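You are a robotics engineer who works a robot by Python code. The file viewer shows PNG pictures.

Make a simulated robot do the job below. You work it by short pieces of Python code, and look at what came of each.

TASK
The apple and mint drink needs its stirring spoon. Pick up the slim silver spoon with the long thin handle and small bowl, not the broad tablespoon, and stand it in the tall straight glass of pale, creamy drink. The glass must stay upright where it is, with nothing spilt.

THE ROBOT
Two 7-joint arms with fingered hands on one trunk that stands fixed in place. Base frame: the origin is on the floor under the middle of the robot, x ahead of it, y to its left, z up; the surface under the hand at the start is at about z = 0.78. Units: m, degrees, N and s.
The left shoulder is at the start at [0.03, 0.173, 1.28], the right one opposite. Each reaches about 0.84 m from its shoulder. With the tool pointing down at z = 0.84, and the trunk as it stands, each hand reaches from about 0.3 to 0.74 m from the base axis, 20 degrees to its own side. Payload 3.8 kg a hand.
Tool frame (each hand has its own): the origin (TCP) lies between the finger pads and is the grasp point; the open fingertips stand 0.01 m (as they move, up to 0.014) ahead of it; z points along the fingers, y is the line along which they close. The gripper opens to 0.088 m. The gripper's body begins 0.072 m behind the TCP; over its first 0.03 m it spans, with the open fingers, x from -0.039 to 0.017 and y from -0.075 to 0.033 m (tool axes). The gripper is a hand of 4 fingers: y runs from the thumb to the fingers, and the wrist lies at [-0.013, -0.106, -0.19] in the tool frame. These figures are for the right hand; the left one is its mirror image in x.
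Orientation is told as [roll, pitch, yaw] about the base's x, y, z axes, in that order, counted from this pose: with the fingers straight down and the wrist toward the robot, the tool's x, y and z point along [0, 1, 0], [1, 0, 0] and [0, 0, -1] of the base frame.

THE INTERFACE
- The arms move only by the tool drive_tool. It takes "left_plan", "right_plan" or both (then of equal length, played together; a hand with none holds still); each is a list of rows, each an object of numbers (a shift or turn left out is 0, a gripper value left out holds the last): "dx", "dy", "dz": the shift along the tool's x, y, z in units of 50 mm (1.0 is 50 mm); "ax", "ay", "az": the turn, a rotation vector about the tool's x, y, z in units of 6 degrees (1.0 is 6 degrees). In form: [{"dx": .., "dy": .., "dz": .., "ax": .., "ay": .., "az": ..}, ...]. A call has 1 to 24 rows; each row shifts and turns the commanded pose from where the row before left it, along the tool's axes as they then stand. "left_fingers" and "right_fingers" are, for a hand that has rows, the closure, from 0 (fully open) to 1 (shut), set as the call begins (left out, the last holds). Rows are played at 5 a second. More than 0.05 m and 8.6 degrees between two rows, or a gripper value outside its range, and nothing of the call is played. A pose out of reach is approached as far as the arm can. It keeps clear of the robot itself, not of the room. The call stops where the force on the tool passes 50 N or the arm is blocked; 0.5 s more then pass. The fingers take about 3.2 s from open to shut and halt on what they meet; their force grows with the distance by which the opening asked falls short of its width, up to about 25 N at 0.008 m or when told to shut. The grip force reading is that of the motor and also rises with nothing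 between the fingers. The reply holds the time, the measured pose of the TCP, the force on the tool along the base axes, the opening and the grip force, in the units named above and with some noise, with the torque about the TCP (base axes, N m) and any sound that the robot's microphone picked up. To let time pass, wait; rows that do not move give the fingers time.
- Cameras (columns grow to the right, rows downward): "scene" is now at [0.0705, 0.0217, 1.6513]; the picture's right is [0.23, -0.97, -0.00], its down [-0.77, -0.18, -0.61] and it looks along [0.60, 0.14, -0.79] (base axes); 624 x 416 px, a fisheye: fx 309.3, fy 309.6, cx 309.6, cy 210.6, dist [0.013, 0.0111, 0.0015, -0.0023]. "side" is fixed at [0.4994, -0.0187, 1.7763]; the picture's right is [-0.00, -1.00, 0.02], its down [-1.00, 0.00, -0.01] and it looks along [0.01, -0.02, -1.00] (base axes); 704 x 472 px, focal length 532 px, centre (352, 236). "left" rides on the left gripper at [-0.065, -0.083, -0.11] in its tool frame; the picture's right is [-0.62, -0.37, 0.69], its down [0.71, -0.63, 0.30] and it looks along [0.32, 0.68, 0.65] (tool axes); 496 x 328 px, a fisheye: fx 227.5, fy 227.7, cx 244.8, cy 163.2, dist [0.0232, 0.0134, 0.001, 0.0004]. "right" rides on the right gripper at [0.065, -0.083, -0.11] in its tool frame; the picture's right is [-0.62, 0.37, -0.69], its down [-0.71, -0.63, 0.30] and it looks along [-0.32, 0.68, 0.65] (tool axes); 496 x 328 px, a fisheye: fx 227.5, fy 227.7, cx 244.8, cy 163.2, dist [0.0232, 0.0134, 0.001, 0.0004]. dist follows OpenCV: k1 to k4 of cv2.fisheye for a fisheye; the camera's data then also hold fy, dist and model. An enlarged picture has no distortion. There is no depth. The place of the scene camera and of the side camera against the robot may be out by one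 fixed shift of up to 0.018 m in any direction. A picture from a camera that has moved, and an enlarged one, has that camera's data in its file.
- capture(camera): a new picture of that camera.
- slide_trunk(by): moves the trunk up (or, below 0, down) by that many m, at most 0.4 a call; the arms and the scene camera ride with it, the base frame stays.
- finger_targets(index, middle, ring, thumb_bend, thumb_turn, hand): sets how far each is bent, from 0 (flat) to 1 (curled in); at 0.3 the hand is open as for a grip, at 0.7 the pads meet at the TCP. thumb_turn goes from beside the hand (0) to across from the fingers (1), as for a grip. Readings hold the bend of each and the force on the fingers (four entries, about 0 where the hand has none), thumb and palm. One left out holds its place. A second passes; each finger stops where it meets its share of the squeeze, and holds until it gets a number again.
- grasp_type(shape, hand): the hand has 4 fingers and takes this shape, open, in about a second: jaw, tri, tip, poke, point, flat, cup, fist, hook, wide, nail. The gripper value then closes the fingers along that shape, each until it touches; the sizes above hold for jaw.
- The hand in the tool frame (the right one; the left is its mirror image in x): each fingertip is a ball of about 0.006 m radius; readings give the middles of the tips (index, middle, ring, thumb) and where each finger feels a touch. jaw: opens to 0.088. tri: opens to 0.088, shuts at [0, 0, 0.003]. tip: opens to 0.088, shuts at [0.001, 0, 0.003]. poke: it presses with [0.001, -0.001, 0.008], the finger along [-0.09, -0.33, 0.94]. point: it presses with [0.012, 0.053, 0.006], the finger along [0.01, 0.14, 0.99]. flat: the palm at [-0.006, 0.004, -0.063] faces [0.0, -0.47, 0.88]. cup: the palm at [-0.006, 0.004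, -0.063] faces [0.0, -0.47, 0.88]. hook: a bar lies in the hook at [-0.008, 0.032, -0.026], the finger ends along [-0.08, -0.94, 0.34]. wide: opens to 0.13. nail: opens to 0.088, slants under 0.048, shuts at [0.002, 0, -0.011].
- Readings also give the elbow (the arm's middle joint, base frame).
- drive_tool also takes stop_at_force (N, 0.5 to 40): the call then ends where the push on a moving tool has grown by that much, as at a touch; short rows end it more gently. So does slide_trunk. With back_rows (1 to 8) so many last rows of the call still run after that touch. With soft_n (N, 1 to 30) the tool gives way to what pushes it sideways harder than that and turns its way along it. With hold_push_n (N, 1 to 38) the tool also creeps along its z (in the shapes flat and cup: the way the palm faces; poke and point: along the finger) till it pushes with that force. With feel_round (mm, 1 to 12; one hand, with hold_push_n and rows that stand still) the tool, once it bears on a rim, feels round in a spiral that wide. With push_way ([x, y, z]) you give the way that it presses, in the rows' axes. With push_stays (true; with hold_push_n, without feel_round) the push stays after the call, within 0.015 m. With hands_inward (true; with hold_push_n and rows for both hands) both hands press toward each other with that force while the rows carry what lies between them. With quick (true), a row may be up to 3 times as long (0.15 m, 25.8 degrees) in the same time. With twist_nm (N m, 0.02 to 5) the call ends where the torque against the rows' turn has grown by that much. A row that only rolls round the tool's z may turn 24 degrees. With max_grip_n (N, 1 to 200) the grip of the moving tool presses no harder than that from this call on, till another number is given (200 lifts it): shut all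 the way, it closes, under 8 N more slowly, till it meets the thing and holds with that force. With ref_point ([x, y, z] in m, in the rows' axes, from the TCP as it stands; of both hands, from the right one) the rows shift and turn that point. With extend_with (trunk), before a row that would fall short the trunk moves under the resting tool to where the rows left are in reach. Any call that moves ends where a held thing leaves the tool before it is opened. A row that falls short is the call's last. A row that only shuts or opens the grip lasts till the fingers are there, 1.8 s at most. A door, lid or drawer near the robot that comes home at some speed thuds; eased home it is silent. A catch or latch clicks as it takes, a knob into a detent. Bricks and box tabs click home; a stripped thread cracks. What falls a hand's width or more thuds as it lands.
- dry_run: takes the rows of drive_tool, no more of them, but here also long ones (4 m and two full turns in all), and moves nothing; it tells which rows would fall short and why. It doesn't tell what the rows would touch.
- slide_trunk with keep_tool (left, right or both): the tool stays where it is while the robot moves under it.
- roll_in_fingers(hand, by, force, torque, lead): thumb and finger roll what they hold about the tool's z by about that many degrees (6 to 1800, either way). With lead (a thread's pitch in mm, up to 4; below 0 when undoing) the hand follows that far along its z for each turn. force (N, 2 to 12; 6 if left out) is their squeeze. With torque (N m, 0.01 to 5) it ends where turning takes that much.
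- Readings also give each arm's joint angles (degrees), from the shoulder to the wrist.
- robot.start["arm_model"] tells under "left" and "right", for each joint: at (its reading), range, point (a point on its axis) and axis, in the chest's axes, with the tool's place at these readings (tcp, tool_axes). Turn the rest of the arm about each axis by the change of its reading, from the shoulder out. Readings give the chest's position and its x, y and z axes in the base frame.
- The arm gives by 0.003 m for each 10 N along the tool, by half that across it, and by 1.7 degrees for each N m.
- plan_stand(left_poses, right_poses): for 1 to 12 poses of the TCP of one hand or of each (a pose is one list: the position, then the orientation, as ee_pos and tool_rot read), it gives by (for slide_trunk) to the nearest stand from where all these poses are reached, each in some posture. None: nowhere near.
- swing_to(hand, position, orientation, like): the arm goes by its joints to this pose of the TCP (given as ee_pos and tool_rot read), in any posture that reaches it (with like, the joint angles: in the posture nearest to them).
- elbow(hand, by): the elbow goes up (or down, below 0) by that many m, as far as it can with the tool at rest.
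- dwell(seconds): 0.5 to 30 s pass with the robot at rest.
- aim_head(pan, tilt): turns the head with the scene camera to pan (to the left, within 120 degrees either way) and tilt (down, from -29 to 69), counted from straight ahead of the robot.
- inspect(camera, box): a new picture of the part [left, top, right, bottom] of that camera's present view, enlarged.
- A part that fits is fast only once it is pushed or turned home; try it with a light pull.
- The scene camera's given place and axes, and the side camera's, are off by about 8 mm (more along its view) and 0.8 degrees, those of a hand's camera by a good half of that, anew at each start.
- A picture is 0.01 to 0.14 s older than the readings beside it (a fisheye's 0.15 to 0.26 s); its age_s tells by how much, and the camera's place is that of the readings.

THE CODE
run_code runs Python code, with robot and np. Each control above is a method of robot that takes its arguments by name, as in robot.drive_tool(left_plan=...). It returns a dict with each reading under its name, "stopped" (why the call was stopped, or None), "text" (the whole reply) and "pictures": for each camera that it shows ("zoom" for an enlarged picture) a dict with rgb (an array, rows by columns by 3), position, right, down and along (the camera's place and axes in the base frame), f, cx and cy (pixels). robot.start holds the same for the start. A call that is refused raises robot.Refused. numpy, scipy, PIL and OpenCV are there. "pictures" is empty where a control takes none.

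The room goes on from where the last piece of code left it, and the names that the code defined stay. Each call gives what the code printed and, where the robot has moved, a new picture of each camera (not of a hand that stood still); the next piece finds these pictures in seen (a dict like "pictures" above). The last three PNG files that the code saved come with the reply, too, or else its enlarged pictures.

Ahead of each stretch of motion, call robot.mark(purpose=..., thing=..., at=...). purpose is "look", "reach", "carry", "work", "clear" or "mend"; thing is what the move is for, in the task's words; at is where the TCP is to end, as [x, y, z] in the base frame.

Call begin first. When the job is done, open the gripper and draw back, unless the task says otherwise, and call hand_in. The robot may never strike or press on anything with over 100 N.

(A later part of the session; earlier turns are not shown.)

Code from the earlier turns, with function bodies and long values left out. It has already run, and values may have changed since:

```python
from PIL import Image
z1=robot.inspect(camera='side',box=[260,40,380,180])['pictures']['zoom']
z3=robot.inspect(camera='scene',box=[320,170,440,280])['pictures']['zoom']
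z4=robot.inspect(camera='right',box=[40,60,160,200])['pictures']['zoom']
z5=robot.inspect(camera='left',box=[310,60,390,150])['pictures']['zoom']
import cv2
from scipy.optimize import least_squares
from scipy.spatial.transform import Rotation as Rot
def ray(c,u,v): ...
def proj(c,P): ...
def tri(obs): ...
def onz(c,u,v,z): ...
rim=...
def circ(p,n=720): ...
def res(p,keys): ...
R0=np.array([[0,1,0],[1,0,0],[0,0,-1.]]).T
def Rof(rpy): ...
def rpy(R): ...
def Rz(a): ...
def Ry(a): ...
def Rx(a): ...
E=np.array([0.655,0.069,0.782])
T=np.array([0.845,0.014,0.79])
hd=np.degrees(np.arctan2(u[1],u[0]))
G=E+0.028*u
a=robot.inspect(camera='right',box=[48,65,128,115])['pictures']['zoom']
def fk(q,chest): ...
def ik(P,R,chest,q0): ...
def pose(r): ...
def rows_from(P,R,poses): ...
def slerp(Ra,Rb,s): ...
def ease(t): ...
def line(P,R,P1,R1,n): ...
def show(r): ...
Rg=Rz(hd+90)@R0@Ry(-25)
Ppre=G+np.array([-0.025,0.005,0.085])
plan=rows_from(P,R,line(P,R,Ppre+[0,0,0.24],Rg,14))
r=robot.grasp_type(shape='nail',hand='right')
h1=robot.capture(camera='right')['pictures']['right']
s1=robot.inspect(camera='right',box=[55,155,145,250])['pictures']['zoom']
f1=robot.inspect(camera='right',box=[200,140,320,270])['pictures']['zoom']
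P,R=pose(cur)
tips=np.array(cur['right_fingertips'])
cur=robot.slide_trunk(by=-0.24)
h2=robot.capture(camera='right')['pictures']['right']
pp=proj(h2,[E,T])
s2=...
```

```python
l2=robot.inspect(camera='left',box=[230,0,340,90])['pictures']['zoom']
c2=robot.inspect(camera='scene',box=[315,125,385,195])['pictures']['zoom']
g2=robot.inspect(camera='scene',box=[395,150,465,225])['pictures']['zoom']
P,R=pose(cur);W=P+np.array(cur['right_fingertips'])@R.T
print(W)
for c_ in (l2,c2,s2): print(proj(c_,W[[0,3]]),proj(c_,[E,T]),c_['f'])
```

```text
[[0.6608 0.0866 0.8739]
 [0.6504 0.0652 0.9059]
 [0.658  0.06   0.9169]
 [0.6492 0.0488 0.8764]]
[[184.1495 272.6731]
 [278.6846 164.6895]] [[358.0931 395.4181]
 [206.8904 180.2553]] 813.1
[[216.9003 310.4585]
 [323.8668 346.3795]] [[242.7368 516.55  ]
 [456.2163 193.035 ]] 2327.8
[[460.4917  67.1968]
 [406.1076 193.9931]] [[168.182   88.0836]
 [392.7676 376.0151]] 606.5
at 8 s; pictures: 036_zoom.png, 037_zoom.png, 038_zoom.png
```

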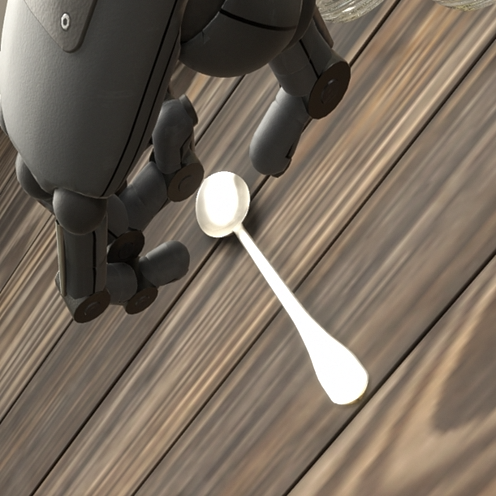

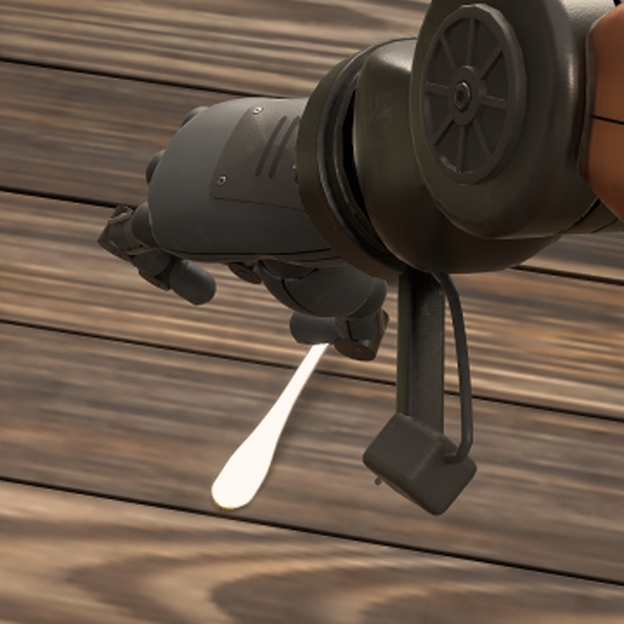

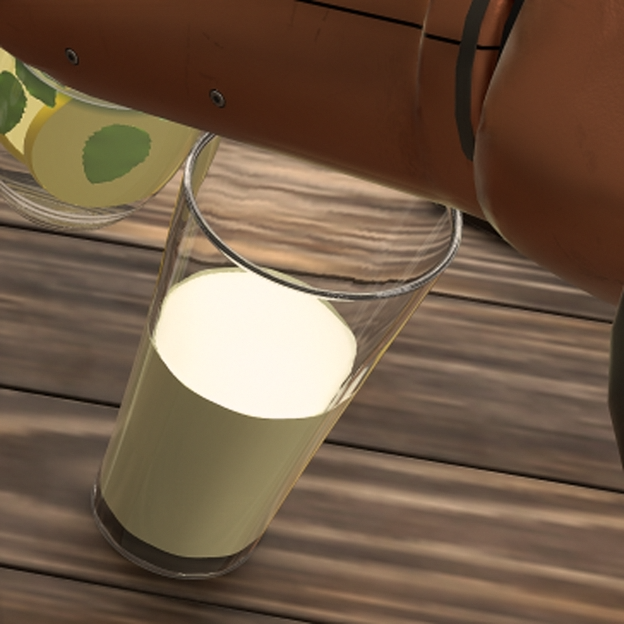

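```python
def corr(c,d):
    M=np.stack([c['right'],c['down'],c['along']],1)
    M2=M@Rot.from_rotvec(d[3:]).as_matrix()
    o=dict(c);o['position']=c['position']+M@d[:3];o['right'],o['down'],o['along']=M2.T
    return o
cams=['side','scene','right','left']
obs={'tip':[('side',z1,366,66),('scene',z3,180,151),('right',z4,370,143),('left',z5,124,166),('right',s1,424,360),('right',s2,391,358),('left',l2,211,174)],
'neck':[('side',z1,341,160),('scene',z3,151,201),('right',z4,312,145.5),('left',z5,164.5,229),('right',s1,360,299),('right',s2,358,291),('left',l2,237,229)],
'end':[('side',z1,271,408),('scene',z3,68,344),('right',z4,109,169),('left',z5,303,417),('right',s1,125,89),('right',s2,185,62),('left',l2,357,401),('scene',c2,223,509)]}
known=[('left',l2,173,258,W[0]),('left',l2,270,156,W[3]),('scene',c2,200,288,W[0]),('scene',c2,305,326,W[3]),('right',s2,479,51,W[0]),('right',s2,434,163,W[3])]
rims=[(k,)+v for k,v in rim.items()]+[('scene',g2,[(187,185),(250,267),(350,297),(430,277),(458,228)])]
def ba(x):
    D={k:x[6*i:6*i+6] for i,k in enumerate(cams)};r=[]
    for k in cams:
        sp,sr=(0.009,0.8) if k in('side','scene') else (0.004,0.45)
        r+=list(D[k][:3]/sp)+list(np.degrees(D[k][3:])/sr)
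    def e(k,c,u_,v_,p,s):
        o,d=ray(corr(c,D[k]),u_,v_);return list(np.cross(d,p-o)/s)
    for j,(n,ob) in enumerate(obs.items()):
        for k,c,u_,v_ in ob: r+=e(k,c,u_,v_,x[24+3*j:27+3*j],0.001)
    for k,c,u_,v_,p in known: r+=e(k,c,u_,v_,p,0.001)
    p=x[33:37]
    for k,c,ps in rims:
        for u_,v_ in ps:
            q=onz(corr(c,D[k]),u_,v_,p[2]);r.append((np.hypot(*(q[:2]-p[:2]))-p[3])/0.0012)
    return np.array(r)
x0=np.r_[np.zeros(24),T,[0.79,0.03,0.787],E,[0.604,-0.145,0.938,0.038]]
s=least_squares(ba,x0,x_scale=0.01);X=s.x
D={k:X[6*i:6*i+6] for i,k in enumerate(cams)}
for k in cams: print(k,D[k][:3],np.degrees(D[k][3:]))
print(X[24:33].reshape(3,3),X[33:],np.sqrt(np.mean(s.fun**2)),np.abs(s.fun).max())
def ortho(c,z,x0,x1,y0,y1,px=0.0004):
    xs=np.arange(x1,x0,-px);ys=np.arange(y1,y0,-px)
    XX,YY=np.meshgrid(xs,ys,indexing='ij')
    uv=proj(c,np.stack([XX.ravel(),YY.ravel(),np.full(XX.size,z)],1)).astype(np.float32)
    return cv2.remap(c['rgb'],uv[:,0].reshape(XX.shape),uv[:,1].reshape(XX.shape),cv2.INTER_LINEAR)
V=[corr(z1,D['side']),corr(a,D['right']),corr(s1,D['right']),corr(s2,D['right']),corr(l2,D['left']),corr(c2,D['scene'])]
for z in np.arange(0.772,0.79,0.001):
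    ims=[cv2.cvtColor(ortho(v,z,0.635,0.665,0.085,0.11),cv2.COLOR_RGB2GRAY).astype(float) for v in V]
    print(round(z,3),[round(np.corrcoef(ims[0].ravel(),i.ravel())[0,1],2) for i in ims[1:]])
Image.fromarray(np.hstack([ortho(v,0.78,0.63,0.87,-0.0,0.1) for v in V])).save('ortho.png')
```

```text
side [ 0.0005 -0.0032 -0.0017] [-0.2902 -0.2262  0.2106]
scene [-0.0018  0.0011  0.0111] [-0.2328  0.5359  0.562 ]
right [-0.0048  0.0036 -0.0065] [-0.1916 -0.1697 -0.1427]
left [ 0.0055 -0.0025  0.006 ] [-0.323  -0.2091 -0.0337]
[[0.8397 0.0149 0.7868]
 [0.7878 0.032  0.786 ]
 [0.6513 0.0704 0.7805]] [ 0.6025 -0.145   0.9298  0.0382] 0.6537625449833406 2.4457775552531493
0.772 [np.float64(0.51), np.float64(0.69), np.float64(-0.22), np.float64(-0.12), np.float64(-0.09)]
0.773 [np.float64(0.52), np.float64(0.72), np.float64(-0.21), np.float64(0.0), np.float64(0.05)]
0.774 [np.float64(0.52), np.float64(0.74), np.float64(-0.2), np.float64(0.13), np.float64(0.18)]
0.775 [np.float64(0.51), np.float64(0.76), np.float64(-0.19), np.float64(0.26), np.float64(0.3)]
0.776 [np.float64(0.48), np.float64(0.78), np.float64(-0.17), np.float64(0.46), np.float64(0.44)]
0.777 [np.float64(0.43), np.float64(0.79), np.float64(-0.14), np.float64(0.73), np.float64(0.66)]
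0.778 [np.float64(0.38), np.float64(0.79), np.float64(-0.13), np.float64(0.87), np.float64(0.89)]
0.779 [np.float64(0.32), np.float64(0.77), np.float64(-0.15), np.float64(0.73), np.float64(0.96)]
0.78 [np.float64(0.25), np.float64(0.75), np.float64(-0.19), np.float64(0.52), np.float64(0.81)]
0.781 [np.float64(0.2), np.float64(0.72), np.float64(-0.22), np.float64(0.37), np.float64(0.61)]
0.782 [np.float64(0.14), np.float64(0.68), np.float64(-0.25), np.float64(0.24), np.float64(0.43)]
0.783 [np.float64(0.08), np.float64(0.63), np.float64(-0.28), np.float64(0.1), np.float64(0.3)]
0.784 [np.float64(0.04), np.float64(0.6), np.float64(-0.29), np.float64(-0.06), np.float64(0.19)]
0.785 [np.float64(-0.0), np.float64(0.55), np.float64(-0.31), np.float64(-0.21), np.float64(0.06)]
0.786 [np.float64(-0.04), np.float64(0.5), np.float64(-0.32), np.float64(-0.31), np.float64(-0.07)]
0.787 [np.float64(-0.08), np.float64(0.47), np.float64(-0.33), np.float64(-0.37), np.float64(-0.2)]
0.788 [np.float64(-0.11), np.float64(0.42), np.float64(-0.34), np.float64(-0.41), np.float64(-0.31)]
0.789 [np.float64(-0.15), np.float64(0.38), np.float64(-0.34), np.float64(-0.42), np.float64(-0.37)]
0.79 [np.float64(-0.18), np.float64(0.35), np.float64(-0.34), np.float64(-0.38), np.float64(-0.4)]
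at 8 s; pictures: ortho.png
```

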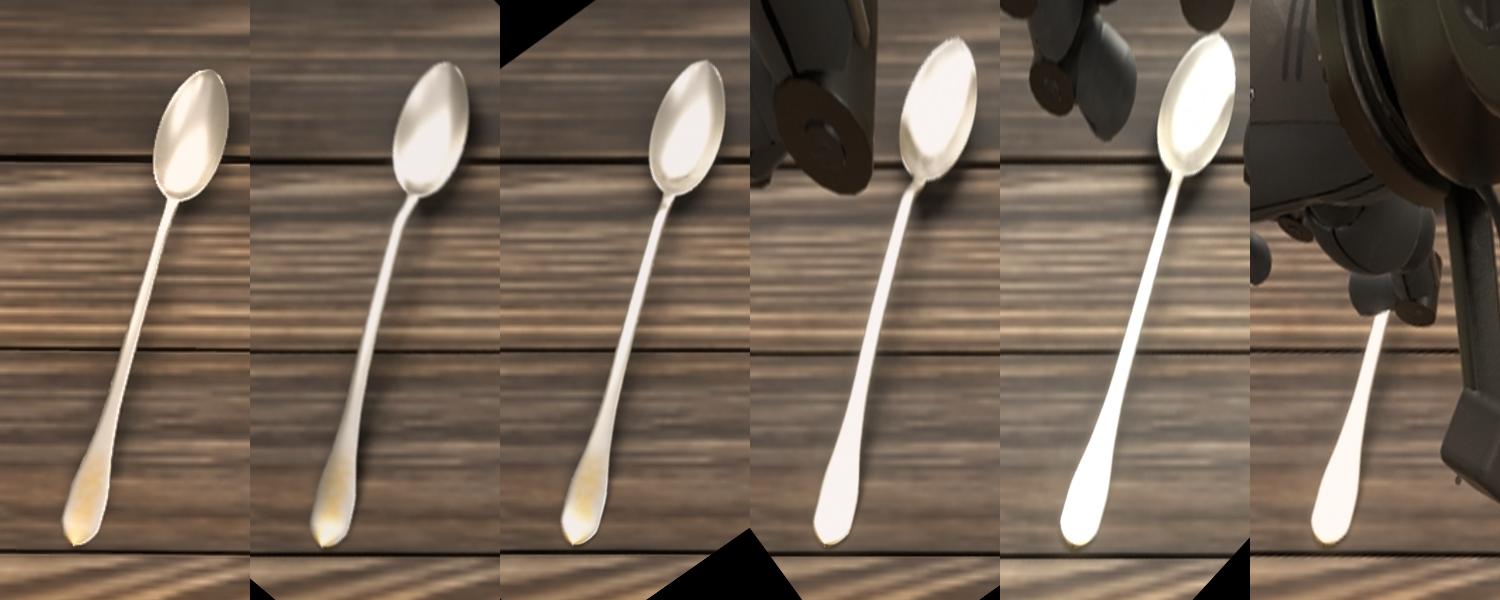

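```python
T,N,E=X[24:33].reshape(3,3);RIM=X[33:36]
u=N-E;u[2]=0;u/=np.linalg.norm(u);hd=np.degrees(np.arctan2(u[1],u[0]));w=np.array([-u[1],u[0],0]);print(hd)
P,R=pose(cur)
for nm,ob in (('thumbjoint',[(corr(s2,D['right']),397,225),(corr(l2,D['left']),329,91)]),('indexjoint',[(corr(c2,D['scene']),153,275),(corr(l2,D['left']),142,300)])):
    p,e=tri(ob);print(nm,R.T@(p-P),e)
def strip(c,z,px=0.0002):
    ss=np.arange(-0.01,0.21,px);ts=np.arange(0.02,-0.02,-px)
    TT,SS=np.meshgrid(ts,ss,indexing='ij')
    Pw=E+SS.ravel()[:,None]*u+TT.ravel()[:,None]*w;Pw[:,2]=z
    uv=proj(c,Pw).astype(np.float32)
    im=cv2.remap(c['rgb'],uv[:,0].reshape(SS.shape),uv[:,1].reshape(SS.shape),cv2.INTER_LINEAR)
    im[100,::4]=[255,0,0]
    for k in range(0,im.shape[1],50): im[95:105,k]=[0,0,255]
    o=c['position']-E;print('cam s,t,z',o@u,o@w,o[2])
    return im
Image.fromarray(np.vstack([strip(v,0.778) for v in (V[0],V[1],V[3],V[4])])).save('strip.png')
```

```text
-15.734957379264882
thumbjoint [ 0.0068 -0.0388 -0.0178] [0.0, 0.0]
indexjoint [ 0.0047  0.035  -0.0125] [0.001, 0.001]
cam s,t,z -0.11887374618993102 -0.12659190375444965 0.9976112482762026
cam s,t,z -0.12770414462338375 -0.30092368707611494 0.5361928270255939
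cam s,t,z -0.09997938034794314 -0.0907496667206458 0.15884676404315567
cam s,t,z -0.26911133363865875 -0.0079167171987831 0.24376513221087504
at 8 s; pictures: strip.png
```

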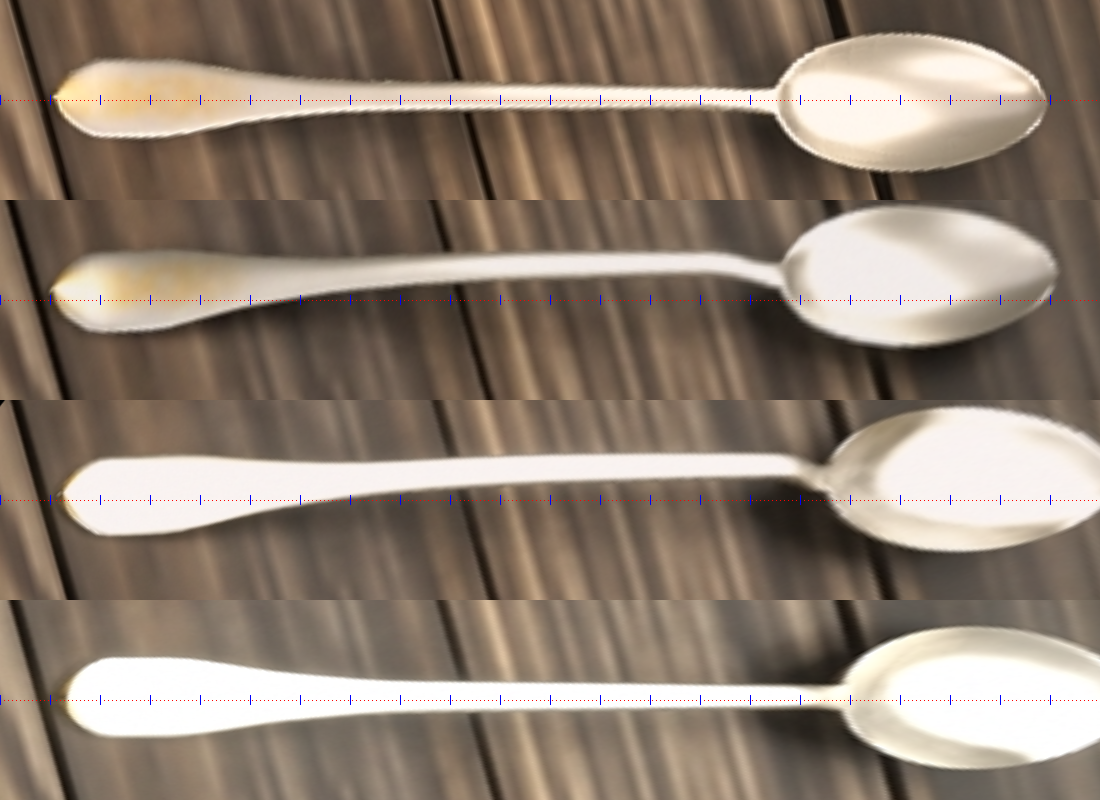

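```python
Rg=Rz(hd+90)@R0@Ry(-25)
mid=np.array([0.002,0.0,-0.0105])
Gc=E+0.024*u;Gc[2]=0.7852
Pg=Gc-Rg@mid
Pa=Pg-Rg[:,2]*0.006
print(Pg,Pa)
P,R=pose(cur)
plan=rows_from(P,R,line(P,R,Pa,Rg,8))
d=robot.dry_run(right_plan=plan+[dict(dz=0.25)]);print(d['text'])
if d['text'].startswith('every row'):
    robot.mark(purpose='reach',thing='slim silver spoon',at=[float(x) for x in Pg])
    cur=robot.drive_tool(right_plan=plan,right_fingers=0.71);show(cur)
    def zoom(cam,pt,half):
        c_=corr(robot.capture(camera=cam)['pictures'][cam],D[cam]);uv=proj(c_,pt)[0];H,Wd=c_['rgb'].shape[:2]
        box=[int(max(0,uv[0]-half)),int(max(0,uv[1]-half)),int(min(Wd,uv[0]+half)),int(min(H,uv[1]+half))]
        return corr(robot.inspect(camera=cam,box=box)['pictures']['zoom'],D[cam])
    za=zoom('right',Gc,55);zb=zoom('left',Gc,35);zc=zoom('scene',Gc,30)
```

```text
[0.6805 0.0622 0.7765] [0.678  0.0629 0.782 ]
every row is in reach
right fingertips at the last pose, as now bent (base frame): [[0.681, 0.084, 0.78], [0.671, 0.062, 0.811], [0.679, 0.057, 0.822], [0.671, 0.045, 0.781]]
stopped None clock 9.7
  right_ee_pos [0.6758, 0.0629, 0.7834]
  right_tool_rot [-24.8, 0.1, 74.6]
  right_contact_force [0.0, -0.1, -1.0]
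  right_wrist_torque [0.0, 0.01, -0.02]
  right_gripper_width 0.0265
  right_gripper_force 0.1
  right_shape nail
  right_bend [0.69, 0.93, 0.95, 0.5, 1.0]
  right_finger forces [0.1, 0.0, 0.1, 0.0, 0.0, 0.0]
  right_fingertips [[0.0019, 0.0186, -0.0095], [-0.0079, -0.0035, -0.0398], [-0.0205, -0.0063, -0.046], [0.0027, -0.0197, -0.0116]]
  right_joint angles [-2.7, 76.8, 19.9, 57.3, -27.7, 17.8, -62.0]
  right_elbow [0.3506, -0.1606, 1.09]
  chest position [0.0009, 0.0, 1.0406]
at 10 s; pictures: scene, right, side, 042_zoom.png, 044_zoom.png, 046_zoom.png
```

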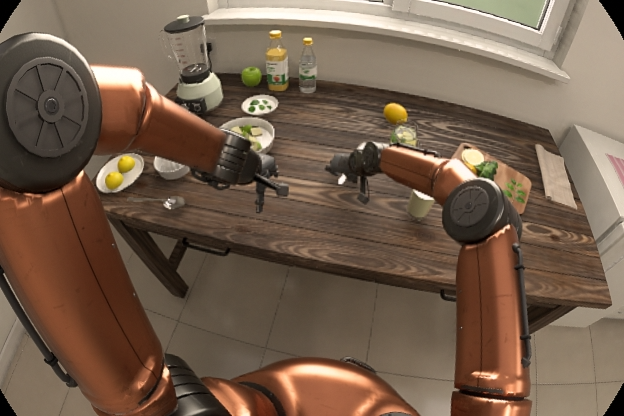

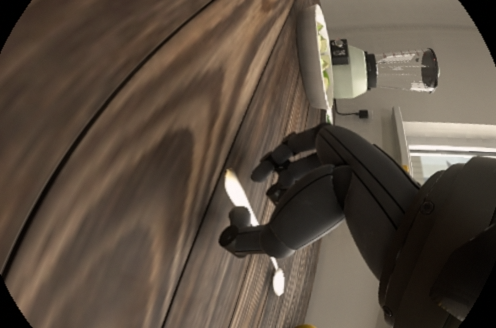

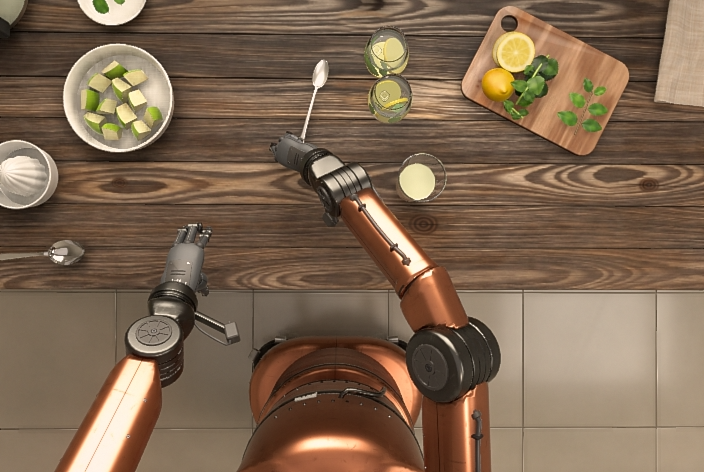

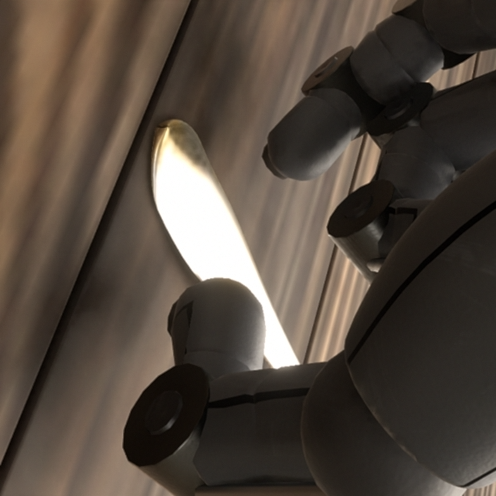

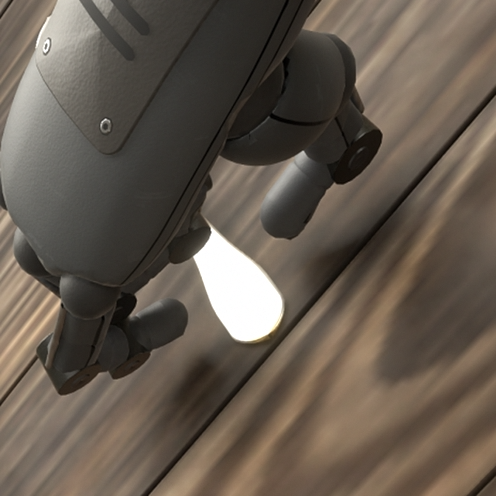

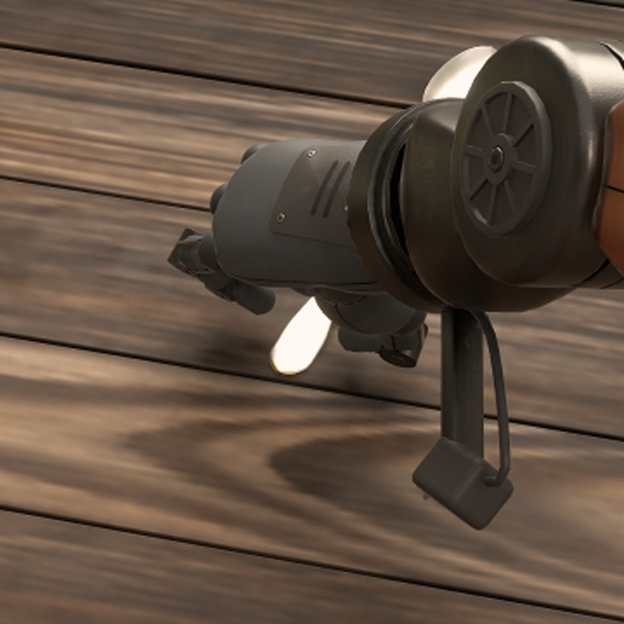

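```python
P,R=pose(cur)
dn=[float(x) for x in R.T@np.array([0,0,-1.])]
plan=rows_from(P,R,[(P+0.004*u+[0,0,-0.002],R)])+[{}]*4
plan=[dict(dx=0.0,**{}) if not p else p for p in plan]
cur=robot.drive_tool(right_plan=plan,hold_push_n=3,push_way=dn);print(cur['text'][:300]);show(cur)
P,R=pose(cur);print(P+np.array(cur['right_fingertips'])@R.T)
za=zoom('right',Gc,55);zb=zoom('left',Gc,35)
```

```text
clock: 10.9
left_ee_pos: [0.4713, 0.2034, 0.921]
left_tool_rot: [-0.1, -0.1, 0.0]
left_contact_force: [0.3, 0.3, 0.1]
left_mean force: [0.1, -0.12, -0.06]
left_wrist_torque: [0.03, 0.03, 0.0]
left_gripper_width: 0.0876
left_gripper_force: 0.1
left_shape: jaw
left_bend: [0.3, 0.3, 0.3, 0.3, 0.97]
lef
stopped None clock 10.9
  right_ee_pos [0.6804, 0.063, 0.7774]
  right_tool_rot [-25.0, -0.1, 74.6]
  right_contact_force [0.5, -0.9, 2.0]
  right_mean force [0.22, -0.17, 1.82]
  right_wrist_torque [0.01, 0.0, 0.04]
  right_gripper_width 0.0265
  right_gripper_force 0.1
  right_shape nail
  right_bend [0.7, 0.93, 0.95, 0.5, 1.0]
  right_finger forces [1.7, 0.0, 0.0, 0.0, 0.7, 0.0]
  right_fingertips [[0.002, 0.0191, -0.0113], [-0.0079, -0.0035, -0.0398], [-0.0205, -0.0063, -0.046], [0.0027, -0.0197, -0.0116]]
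  right_touch [[0.0057, 0.0161, -0.0039], None, None, [0.0062, -0.0157, -0.0047]]
  right_joint angles [-2.2, 78.2, 20.8, 55.2, -27.8, 18.4, -63.2]
  right_elbow [0.3513, -0.1597, 1.0802]
  chest position [0.0006, -0.0001, 1.0406]
[[0.6791 0.0831 0.7868]
 [0.6701 0.0621 0.8168]
 [0.6779 0.0571 0.8277]
 [0.6681 0.0459 0.7867]]
at 11 s; pictures: scene, right, side, 050_zoom.png, 052_zoom.png
```

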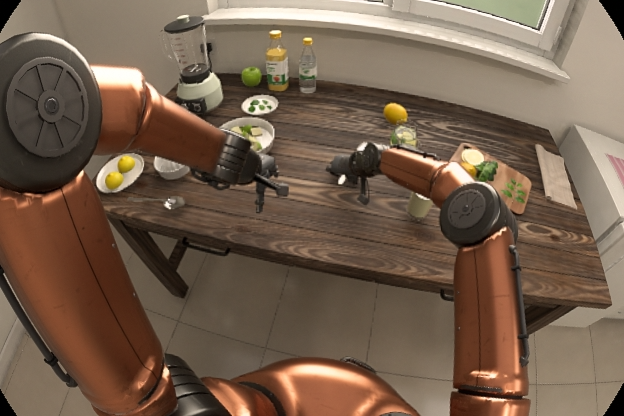

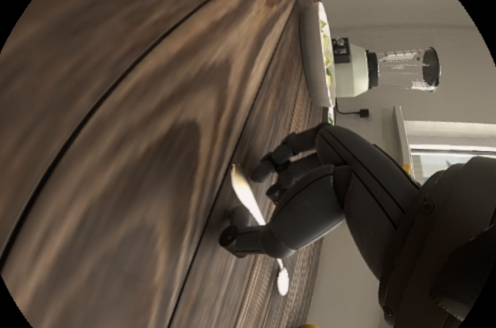

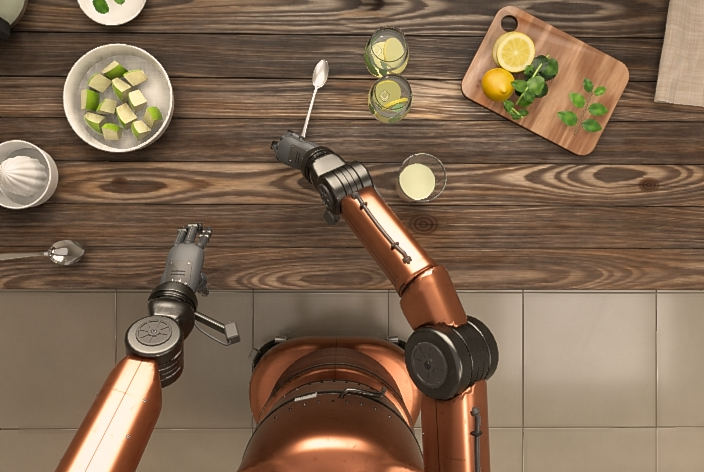

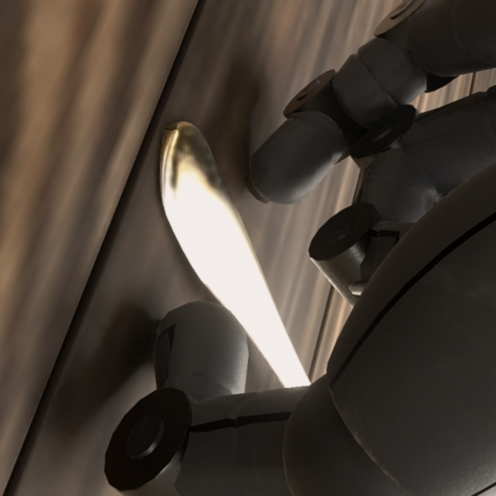

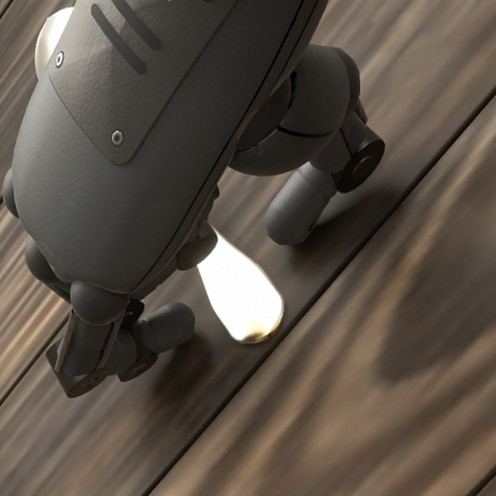

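```python
cur=robot.drive_tool(right_plan=[dict(dx=0.0)]*4,right_fingers=1.0,max_grip_n=7,hold_push_n=3,push_way=dn);show(cur)
P,R=pose(cur);print(P+np.array(cur['right_fingertips'])@R.T)
za=zoom('right',Gc,55);zb=zoom('left',Gc,35)
```

```text
stopped None clock 13.4
  right_ee_pos [0.6795, 0.0618, 0.7792]
  right_tool_rot [-25.0, -0.1, 74.6]
  right_contact_force [-1.4, -1.6, 4.0]
  right_mean force [-1.22, -0.74, 3.43]
  right_wrist_torque [-0.02, 0.04, 0.03]
  right_gripper_width 0.0076
  right_gripper_force 6.7
  right_shape nail
  right_bend [0.75, 0.99, 1.0, 0.5, 1.0]
  right_finger forces [9.0, 0.0, 0.0, 0.0, 11.0, 0.0]
  right_fingertips [[0.0029, 0.0063, -0.0092], [-0.0071, -0.0034, -0.0478], [-0.0207, -0.0052, -0.0536], [0.0026, -0.0152, -0.0115]]
  right_touch [[0.0027, 0.003, -0.0051], None, None, [0.0019, -0.0102, -0.0045]]
  right_joint angles [-2.2, 78.0, 20.7, 55.5, -27.8, 18.4, -63.1]
  right_elbow [0.3502, -0.1629, 1.0823]
  chest position [0.0006, -0.0001, 1.0406]
[[0.6749 0.0696 0.7863]
 [0.6653 0.0621 0.8255]
 [0.6743 0.0577 0.8365]
 [0.6685 0.049  0.7885]]
at 13 s; pictures: scene, right, side, 056_zoom.png, 058_zoom.png
```

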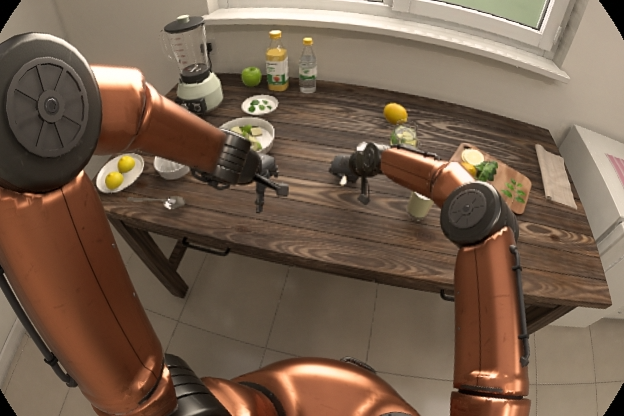

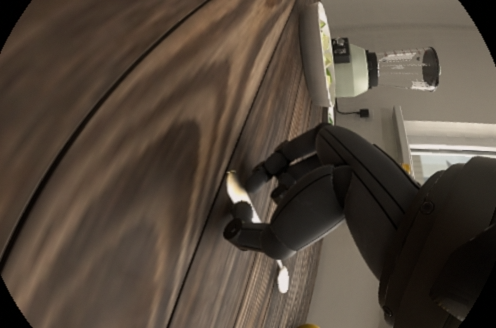

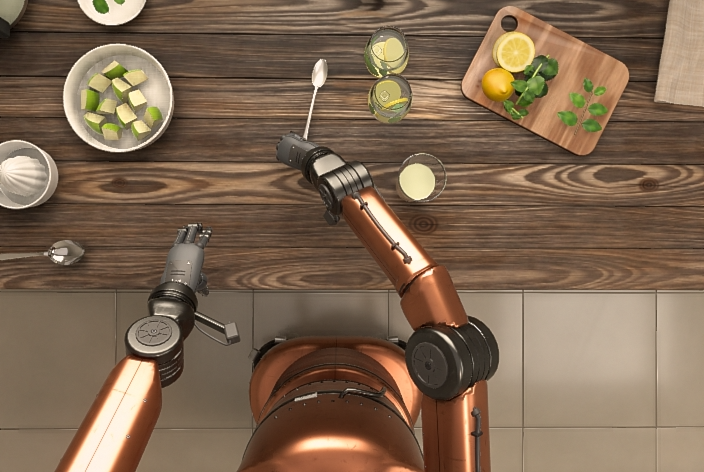

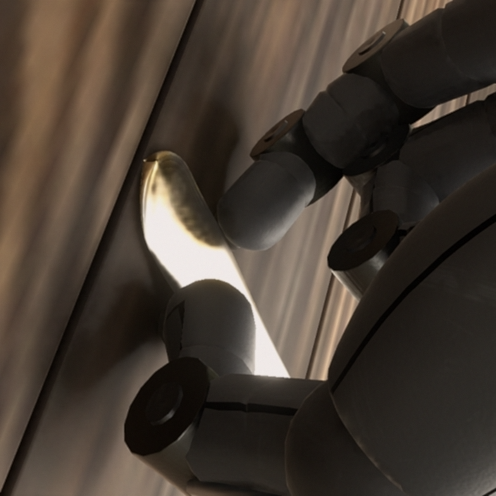

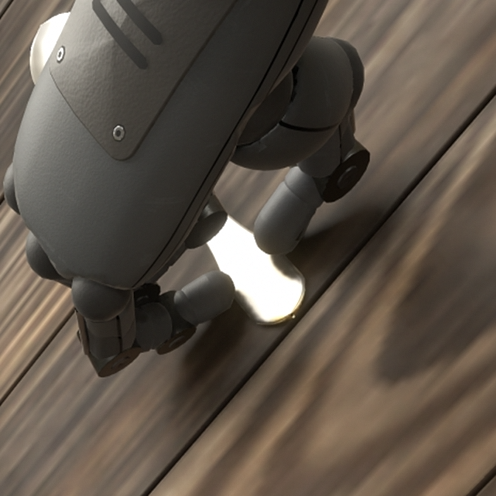

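```python
robot.mark(purpose='carry',thing='slim silver spoon',at=[float(RIM[0]),float(RIM[1]),0.96])
P,R=pose(cur)
plan=rows_from(P,R,[(P+[0,0,h],R) for h in (0.004,0.011,0.019,0.027,0.035)])
cur=robot.drive_tool(right_plan=plan);show(cur)
P,R=pose(cur)
za=zoom('right',P+0.03*u,80);zb=zoom('left',P+0.03*u,50);zc=zoom('side',P+0.07*u,70)
```

```text
stopped None clock 14.9
  right_ee_pos [0.6792, 0.0611, 0.8126]
  right_tool_rot [-25.0, 0.0, 74.6]
  right_contact_force [-0.3, 0.2, 0.1]
  right_wrist_torque [0.01, 0.0, 0.01]
  right_gripper_width 0.0089
  right_gripper_force 3.3
  right_shape nail
  right_bend [0.75, 0.98, 0.99, 0.5, 1.0]
  right_finger forces [3.0, 0.0, 0.0, 0.0, 4.5, 0.1]
  right_fingertips [[0.0025, 0.0066, -0.0104], [-0.0076, -0.0018, -0.0458], [-0.0204, -0.0049, -0.0526], [0.0023, -0.0154, -0.0111]]
  right_touch [[0.0031, 0.0032, -0.0048], None, None, [0.0031, -0.0125, -0.0057]]
  right_joint angles [-3.2, 73.8, 20.4, 57.9, -27.3, 20.2, -61.5]
  right_elbow [0.3473, -0.1659, 1.1033]
  chest position [0.0009, 0.0, 1.0406]
at 15 s; pictures: scene, right, side, 062_zoom.png, 064_zoom.png, 066_zoom.png
```

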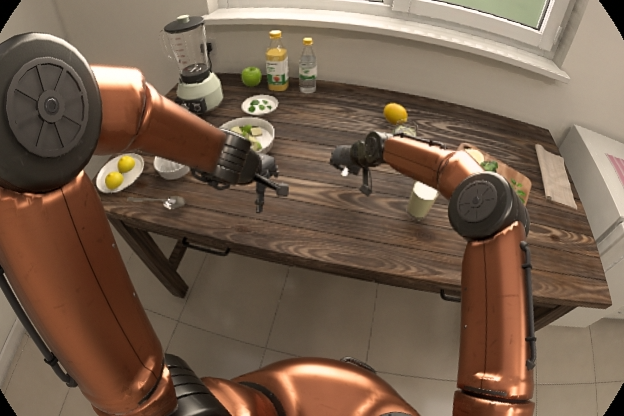

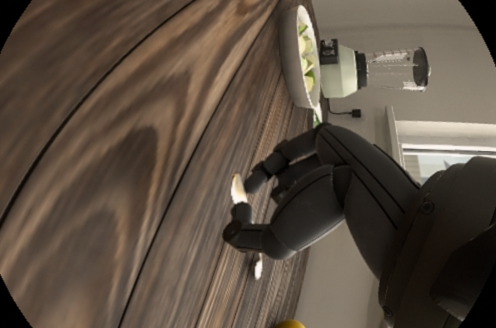

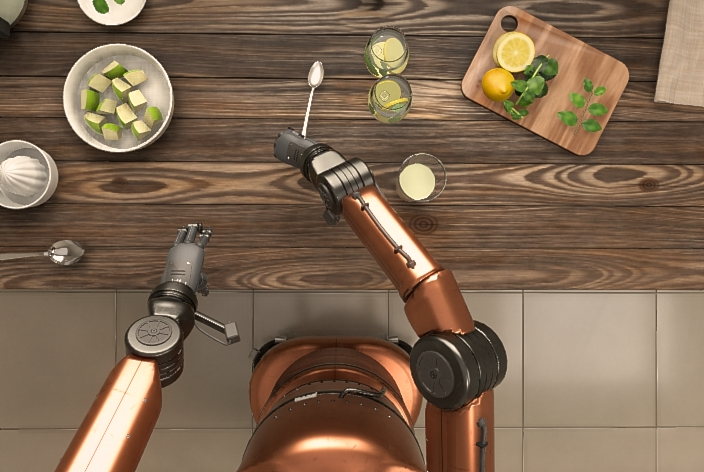

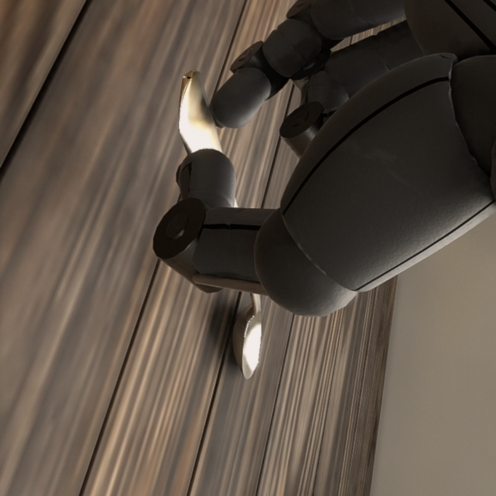

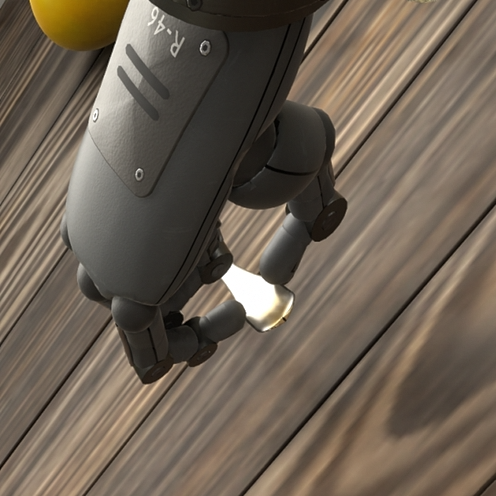

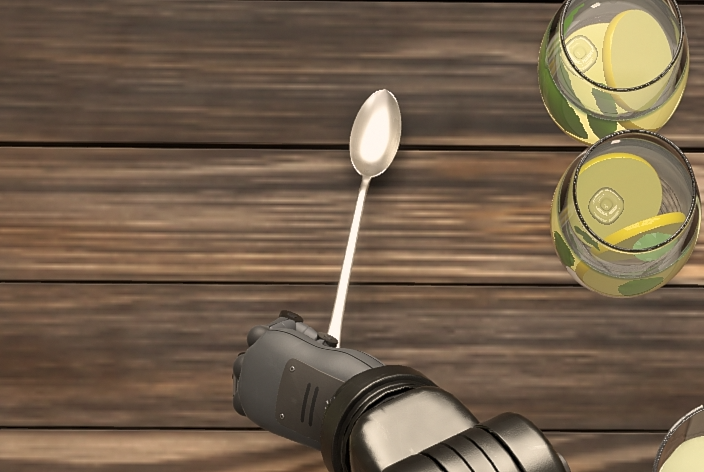

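```python
P,R=pose(cur)
plan=rows_from(P,R,[(P+[0,0,h],R) for h in (0.0,0.002,0.006,0.012,0.02)])
cur=robot.drive_tool(right_plan=plan,right_fingers=1.0,max_grip_n=12);show(cur)
P,R=pose(cur)
za=zoom('right',P+0.03*u,80);zb=zoom('left',P+0.03*u,50);zc=zoom('side',P+0.07*u,70)
```

```text
stopped None clock 16.3
  right_ee_pos [0.6811, 0.0641, 0.8331]
  right_tool_rot [-25.0, -0.1, 74.6]
  right_contact_force [0.3, 0.1, -0.4]
  right_wrist_torque [0.0, 0.02, 0.02]
  right_gripper_width 0.0083
  right_gripper_force 5.3
  right_shape nail
  right_bend [0.75, 0.99, 1.0, 0.5, 1.0]
  right_finger forces [4.3, 0.0, 0.1, 0.1, 5.5, 0.1]
  right_fingertips [[0.0025, 0.0066, -0.0104], [-0.0072, -0.002, -0.0488], [-0.0206, -0.0044, -0.0547], [0.0023, -0.0154, -0.0111]]
  right_touch [[0.0052, 0.0031, -0.005], None, None, [0.0032, -0.012, -0.0057]]
  right_joint angles [-4.0, 71.9, 20.5, 57.8, -26.9, 22.0, -60.8]
  right_elbow [0.344, -0.1622, 1.1172]
  chest position [0.0009, -0.0001, 1.0406]
at 16 s; pictures: scene, right, side, 070_zoom.png, 072_zoom.png, 074_zoom.png
```

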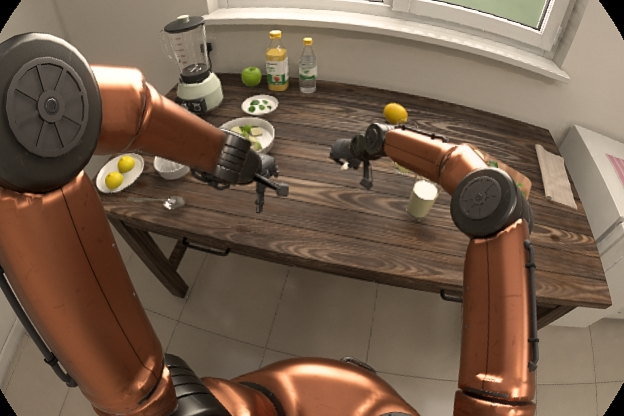

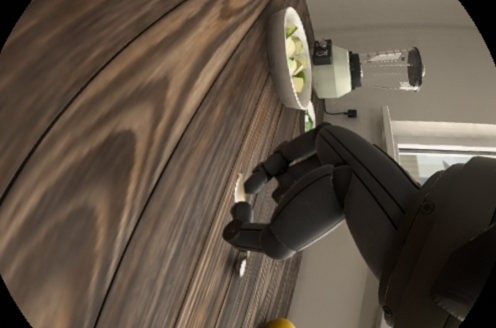

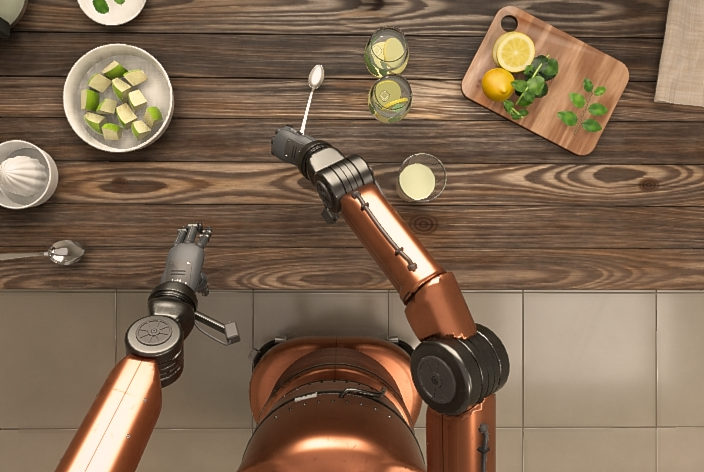

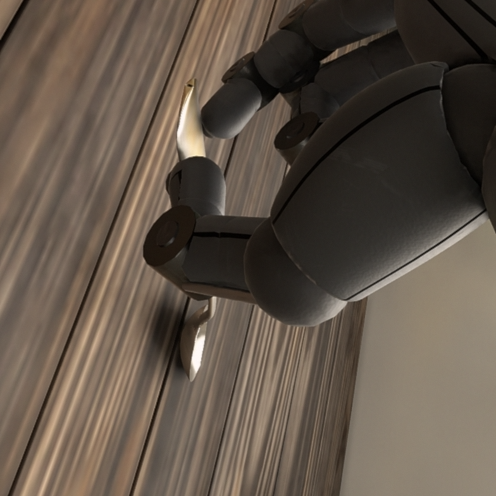

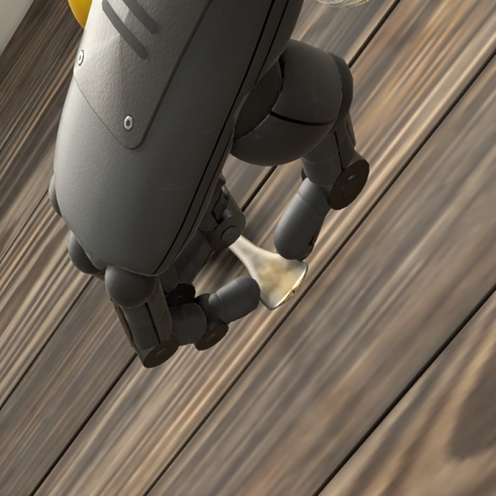

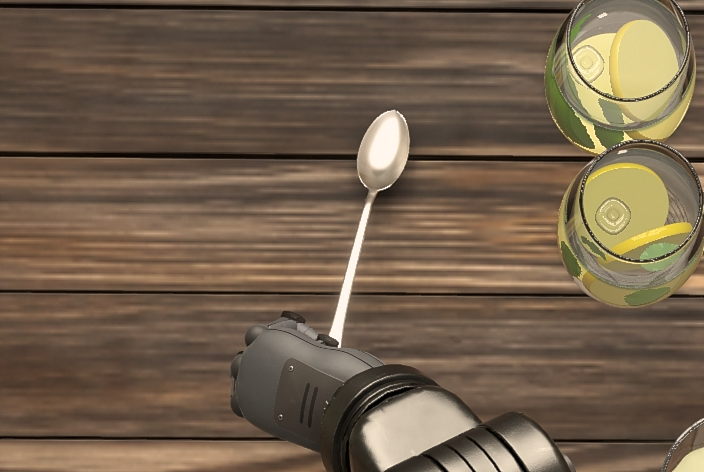

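```python
zs=zc;zr=za
pin=np.array([0.0035,-0.0045,-0.005]);Pp=P+R@pin;print(Pp)
print('tip',tri([(zs,393,110),(zr,191,381)]))
print('end',tri([(zr,191,80),(zb,294,292)]))
za=zoom('right',Pp,28);zb=zoom('left',Pp,18);zc=zoom('scene',Pp,16)
```

```text
[0.6748 0.0612 0.8361]
tip (array([0.8337, 0.0224, 0.7771]), [0.0038, 0.0038])
end (array([0.6493, 0.0644, 0.8403]), [0.0005, 0.0005])
at 16 s; pictures: 077_zoom.png, 079_zoom.png, 081_zoom.png
```

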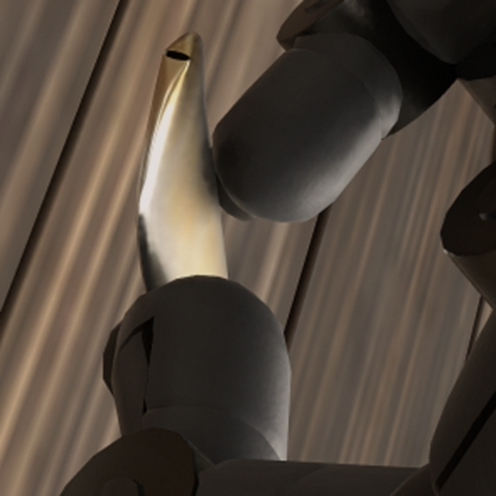

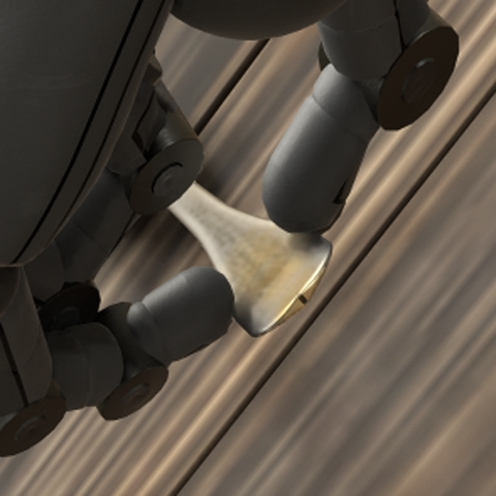

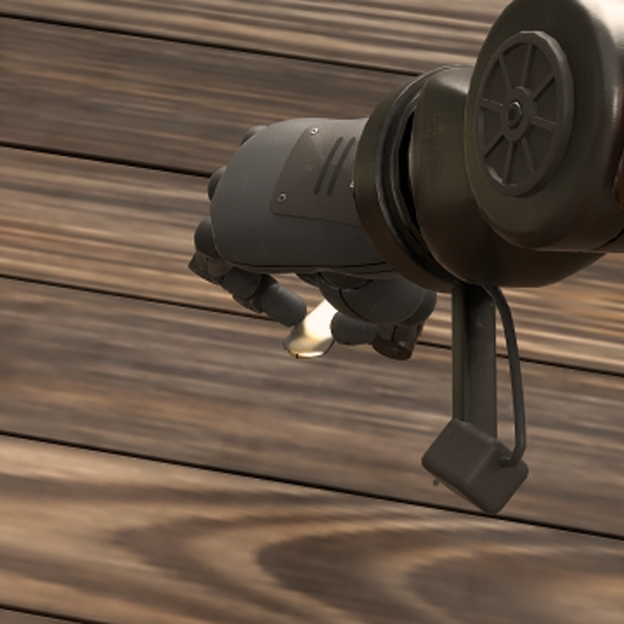

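```python
P,R=pose(cur);Pp=P+R@pin
Ls=0.173;yaw0=cur['right_tool_rot'][2];yaw1=15.0
n=22;ts=np.arange(1,n+1)/n
tip=Pp[:2]+Ls*np.cos(np.radians(19))*np.array([np.cos(np.radians(yaw0-90)),np.sin(np.radians(yaw0-90))])
z0=Pp[2]-Ls*np.sin(np.radians(19))
poses=[];sp=0;q=np.array(cur['right_joint angles']);ch=np.array(cur['chest position'])
for t in ts:
    s_=0.6*t+0.4*(2*t*t-t**3)
    e=19+71*s_;yw=yaw0+(yaw1-yaw0)*s_**1.2;hv=np.array([np.cos(np.radians(yw-90)),np.sin(np.radians(yw-90))])
    tip=tip-hv*0.23*(s_-sp);sp=s_
    pp=np.r_[tip-Ls*np.cos(np.radians(e))*hv,z0+Ls*np.sin(np.radians(e))+0.012*s_**8]
    r_=Rz(yw)@R0@Ry(-(44-e));p_=pp-r_@pin;poses.append((p_,r_))
    q,er=ik(p_,r_,ch,q);pt=fk(q,ch)[2]
    print(round(e),round(yw),pp,tip,q.round(),round(er,1),pt[5].round(3))
poses+= [(p_+[0,0,0.006],r_),(p_+[0,0,0.01],r_)]
plan=rows_from(P,R,poses)
print(robot.dry_run(right_plan=plan)['text'])
```

```text
21 74 [0.6711 0.0648 0.842 ] [0.8261 0.0196] [ -5.  72.  20.  57. -26.  24. -59.] 0.0 [ 0.588 -0.017  1.018]
23 73 [0.6676 0.0695 0.8483] [0.8191 0.0218] [ -6.  72.  20.  56. -25.  27. -57.] 0.0 [ 0.589 -0.012  1.027]
26 71 [0.6642 0.075  0.8551] [0.8115 0.0244] [ -7.  72.  20.  54. -24.  29. -55.] 0.0 [ 0.591 -0.007  1.036]
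28 69 [0.6612 0.0812 0.8622] [0.8035 0.0274] [ -8.  72.  20.  52. -23.  32. -53.] 0.0 [ 0.593 -0.002  1.045]
31 67 [0.6586 0.0879 0.8697] [0.795 0.031] [ -9.  72.  20.  49. -22.  35. -50.] 0.0 [0.596 0.004 1.053]
34 65 [0.6565 0.0951 0.8772] [0.7863 0.035 ] [-10.  73.  20.  46. -20.  38. -47.] 0.0 [0.6   0.009 1.062]
37 63 [0.655  0.1024 0.8849] [0.7773 0.0396] [-11.  74.  19.  42. -19.  42. -44.] 0.0 [0.604 0.015 1.07 ]
41 60 [0.6541 0.1099 0.8925] [0.7681 0.0449] [-13.  76.  20.  37. -18.  46. -41.] 0.0 [0.608 0.019 1.078]
44 58 [0.6539 0.1174 0.9   ] [0.759  0.0507] [-14.  78.  20.  31. -17.  50. -38.] 0.0 [0.613 0.023 1.085]
47 55 [0.6543 0.1247 0.9072] [0.7498 0.0571] [-16.  82.  20.  22. -15.  56. -36.] 0.0 [0.618 0.026 1.091]
51 52 [0.6553 0.1317 0.9142] [0.7409 0.0642] [-18.  86.  13.  13.  -6.  60. -34.] 2.4 [0.619 0.027 1.095]
55 49 [0.6569 0.1382 0.9208] [0.7322 0.0718] [-20.  85.  -1.  13.  10.  60. -32.] 5.5 [0.619 0.027 1.098]
58 45 [0.6588 0.1441 0.9269] [0.7238 0.0801] [-21.  85. -16.  13.  27.  60. -30.] 8.0 [0.619 0.026 1.099]
62 42 [0.6611 0.1495 0.9325] [0.7159 0.0888] [-22.  86. -30.  13.  43.  60. -27.] 9.7 [0.619 0.025 1.1  ]
65 39 [0.6635 0.1541 0.9376] [0.7085 0.0981] [-23.  86. -41.  13.  57.  60. -25.] 10.6 [0.62  0.022 1.1  ]
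69 35 [0.6659 0.158  0.9422] [0.7017 0.1077] [-24.  87. -49.  13.  67.  60. -21.] 10.6 [0.621 0.02  1.099]
73 32 [0.6683 0.1613 0.9463] [0.6954 0.1177] [-24.  88. -56.  13.  75.  60. -18.] 9.6 [0.622 0.017 1.097]
76 28 [0.6704 0.1639 0.9501] [0.6899 0.1279] [-24.  88. -61.  13.  82.  60. -15.] 7.7 [0.623 0.015 1.095]
80 25 [0.6721 0.1659 0.9536] [0.685  0.1383] [-24.  89. -64.  13.  87.  60. -12.] 4.9 [0.624 0.012 1.092]
83 22 [0.6735 0.1674 0.9571] [0.6809 0.1487] [-23.  89. -66.  13.  91.  59.  -9.] 1.2 [0.625 0.009 1.089]
87 18 [0.6743 0.1686 0.9608] [0.6774 0.1592] [-29.  86. -63.  28.  95.  57. -15.] 0.0 [0.621 0.006 1.086]
90 15 [0.6747 0.1694 0.9648] [0.6747 0.1694] [-32.  84. -61.  36.  98.  55. -18.] 0.0 [0.614 0.004 1.082]
right hand would fall short: row 12, 13, 15 (row 12: the arm is stretched; short by 0.006 m and 2.0 degrees; another posture of the arm reaches the last pose; with extend_with the robot looks for a place from which the rows are in reach)
right fingertips at the last pose, as now bent (base frame): [[0.685, 0.166, 0.978], [0.686, 0.131, 0.997], [0.687, 0.117, 0.991], [0.664, 0.159, 0.978]]
at 16 s; pictures: scene, side
```

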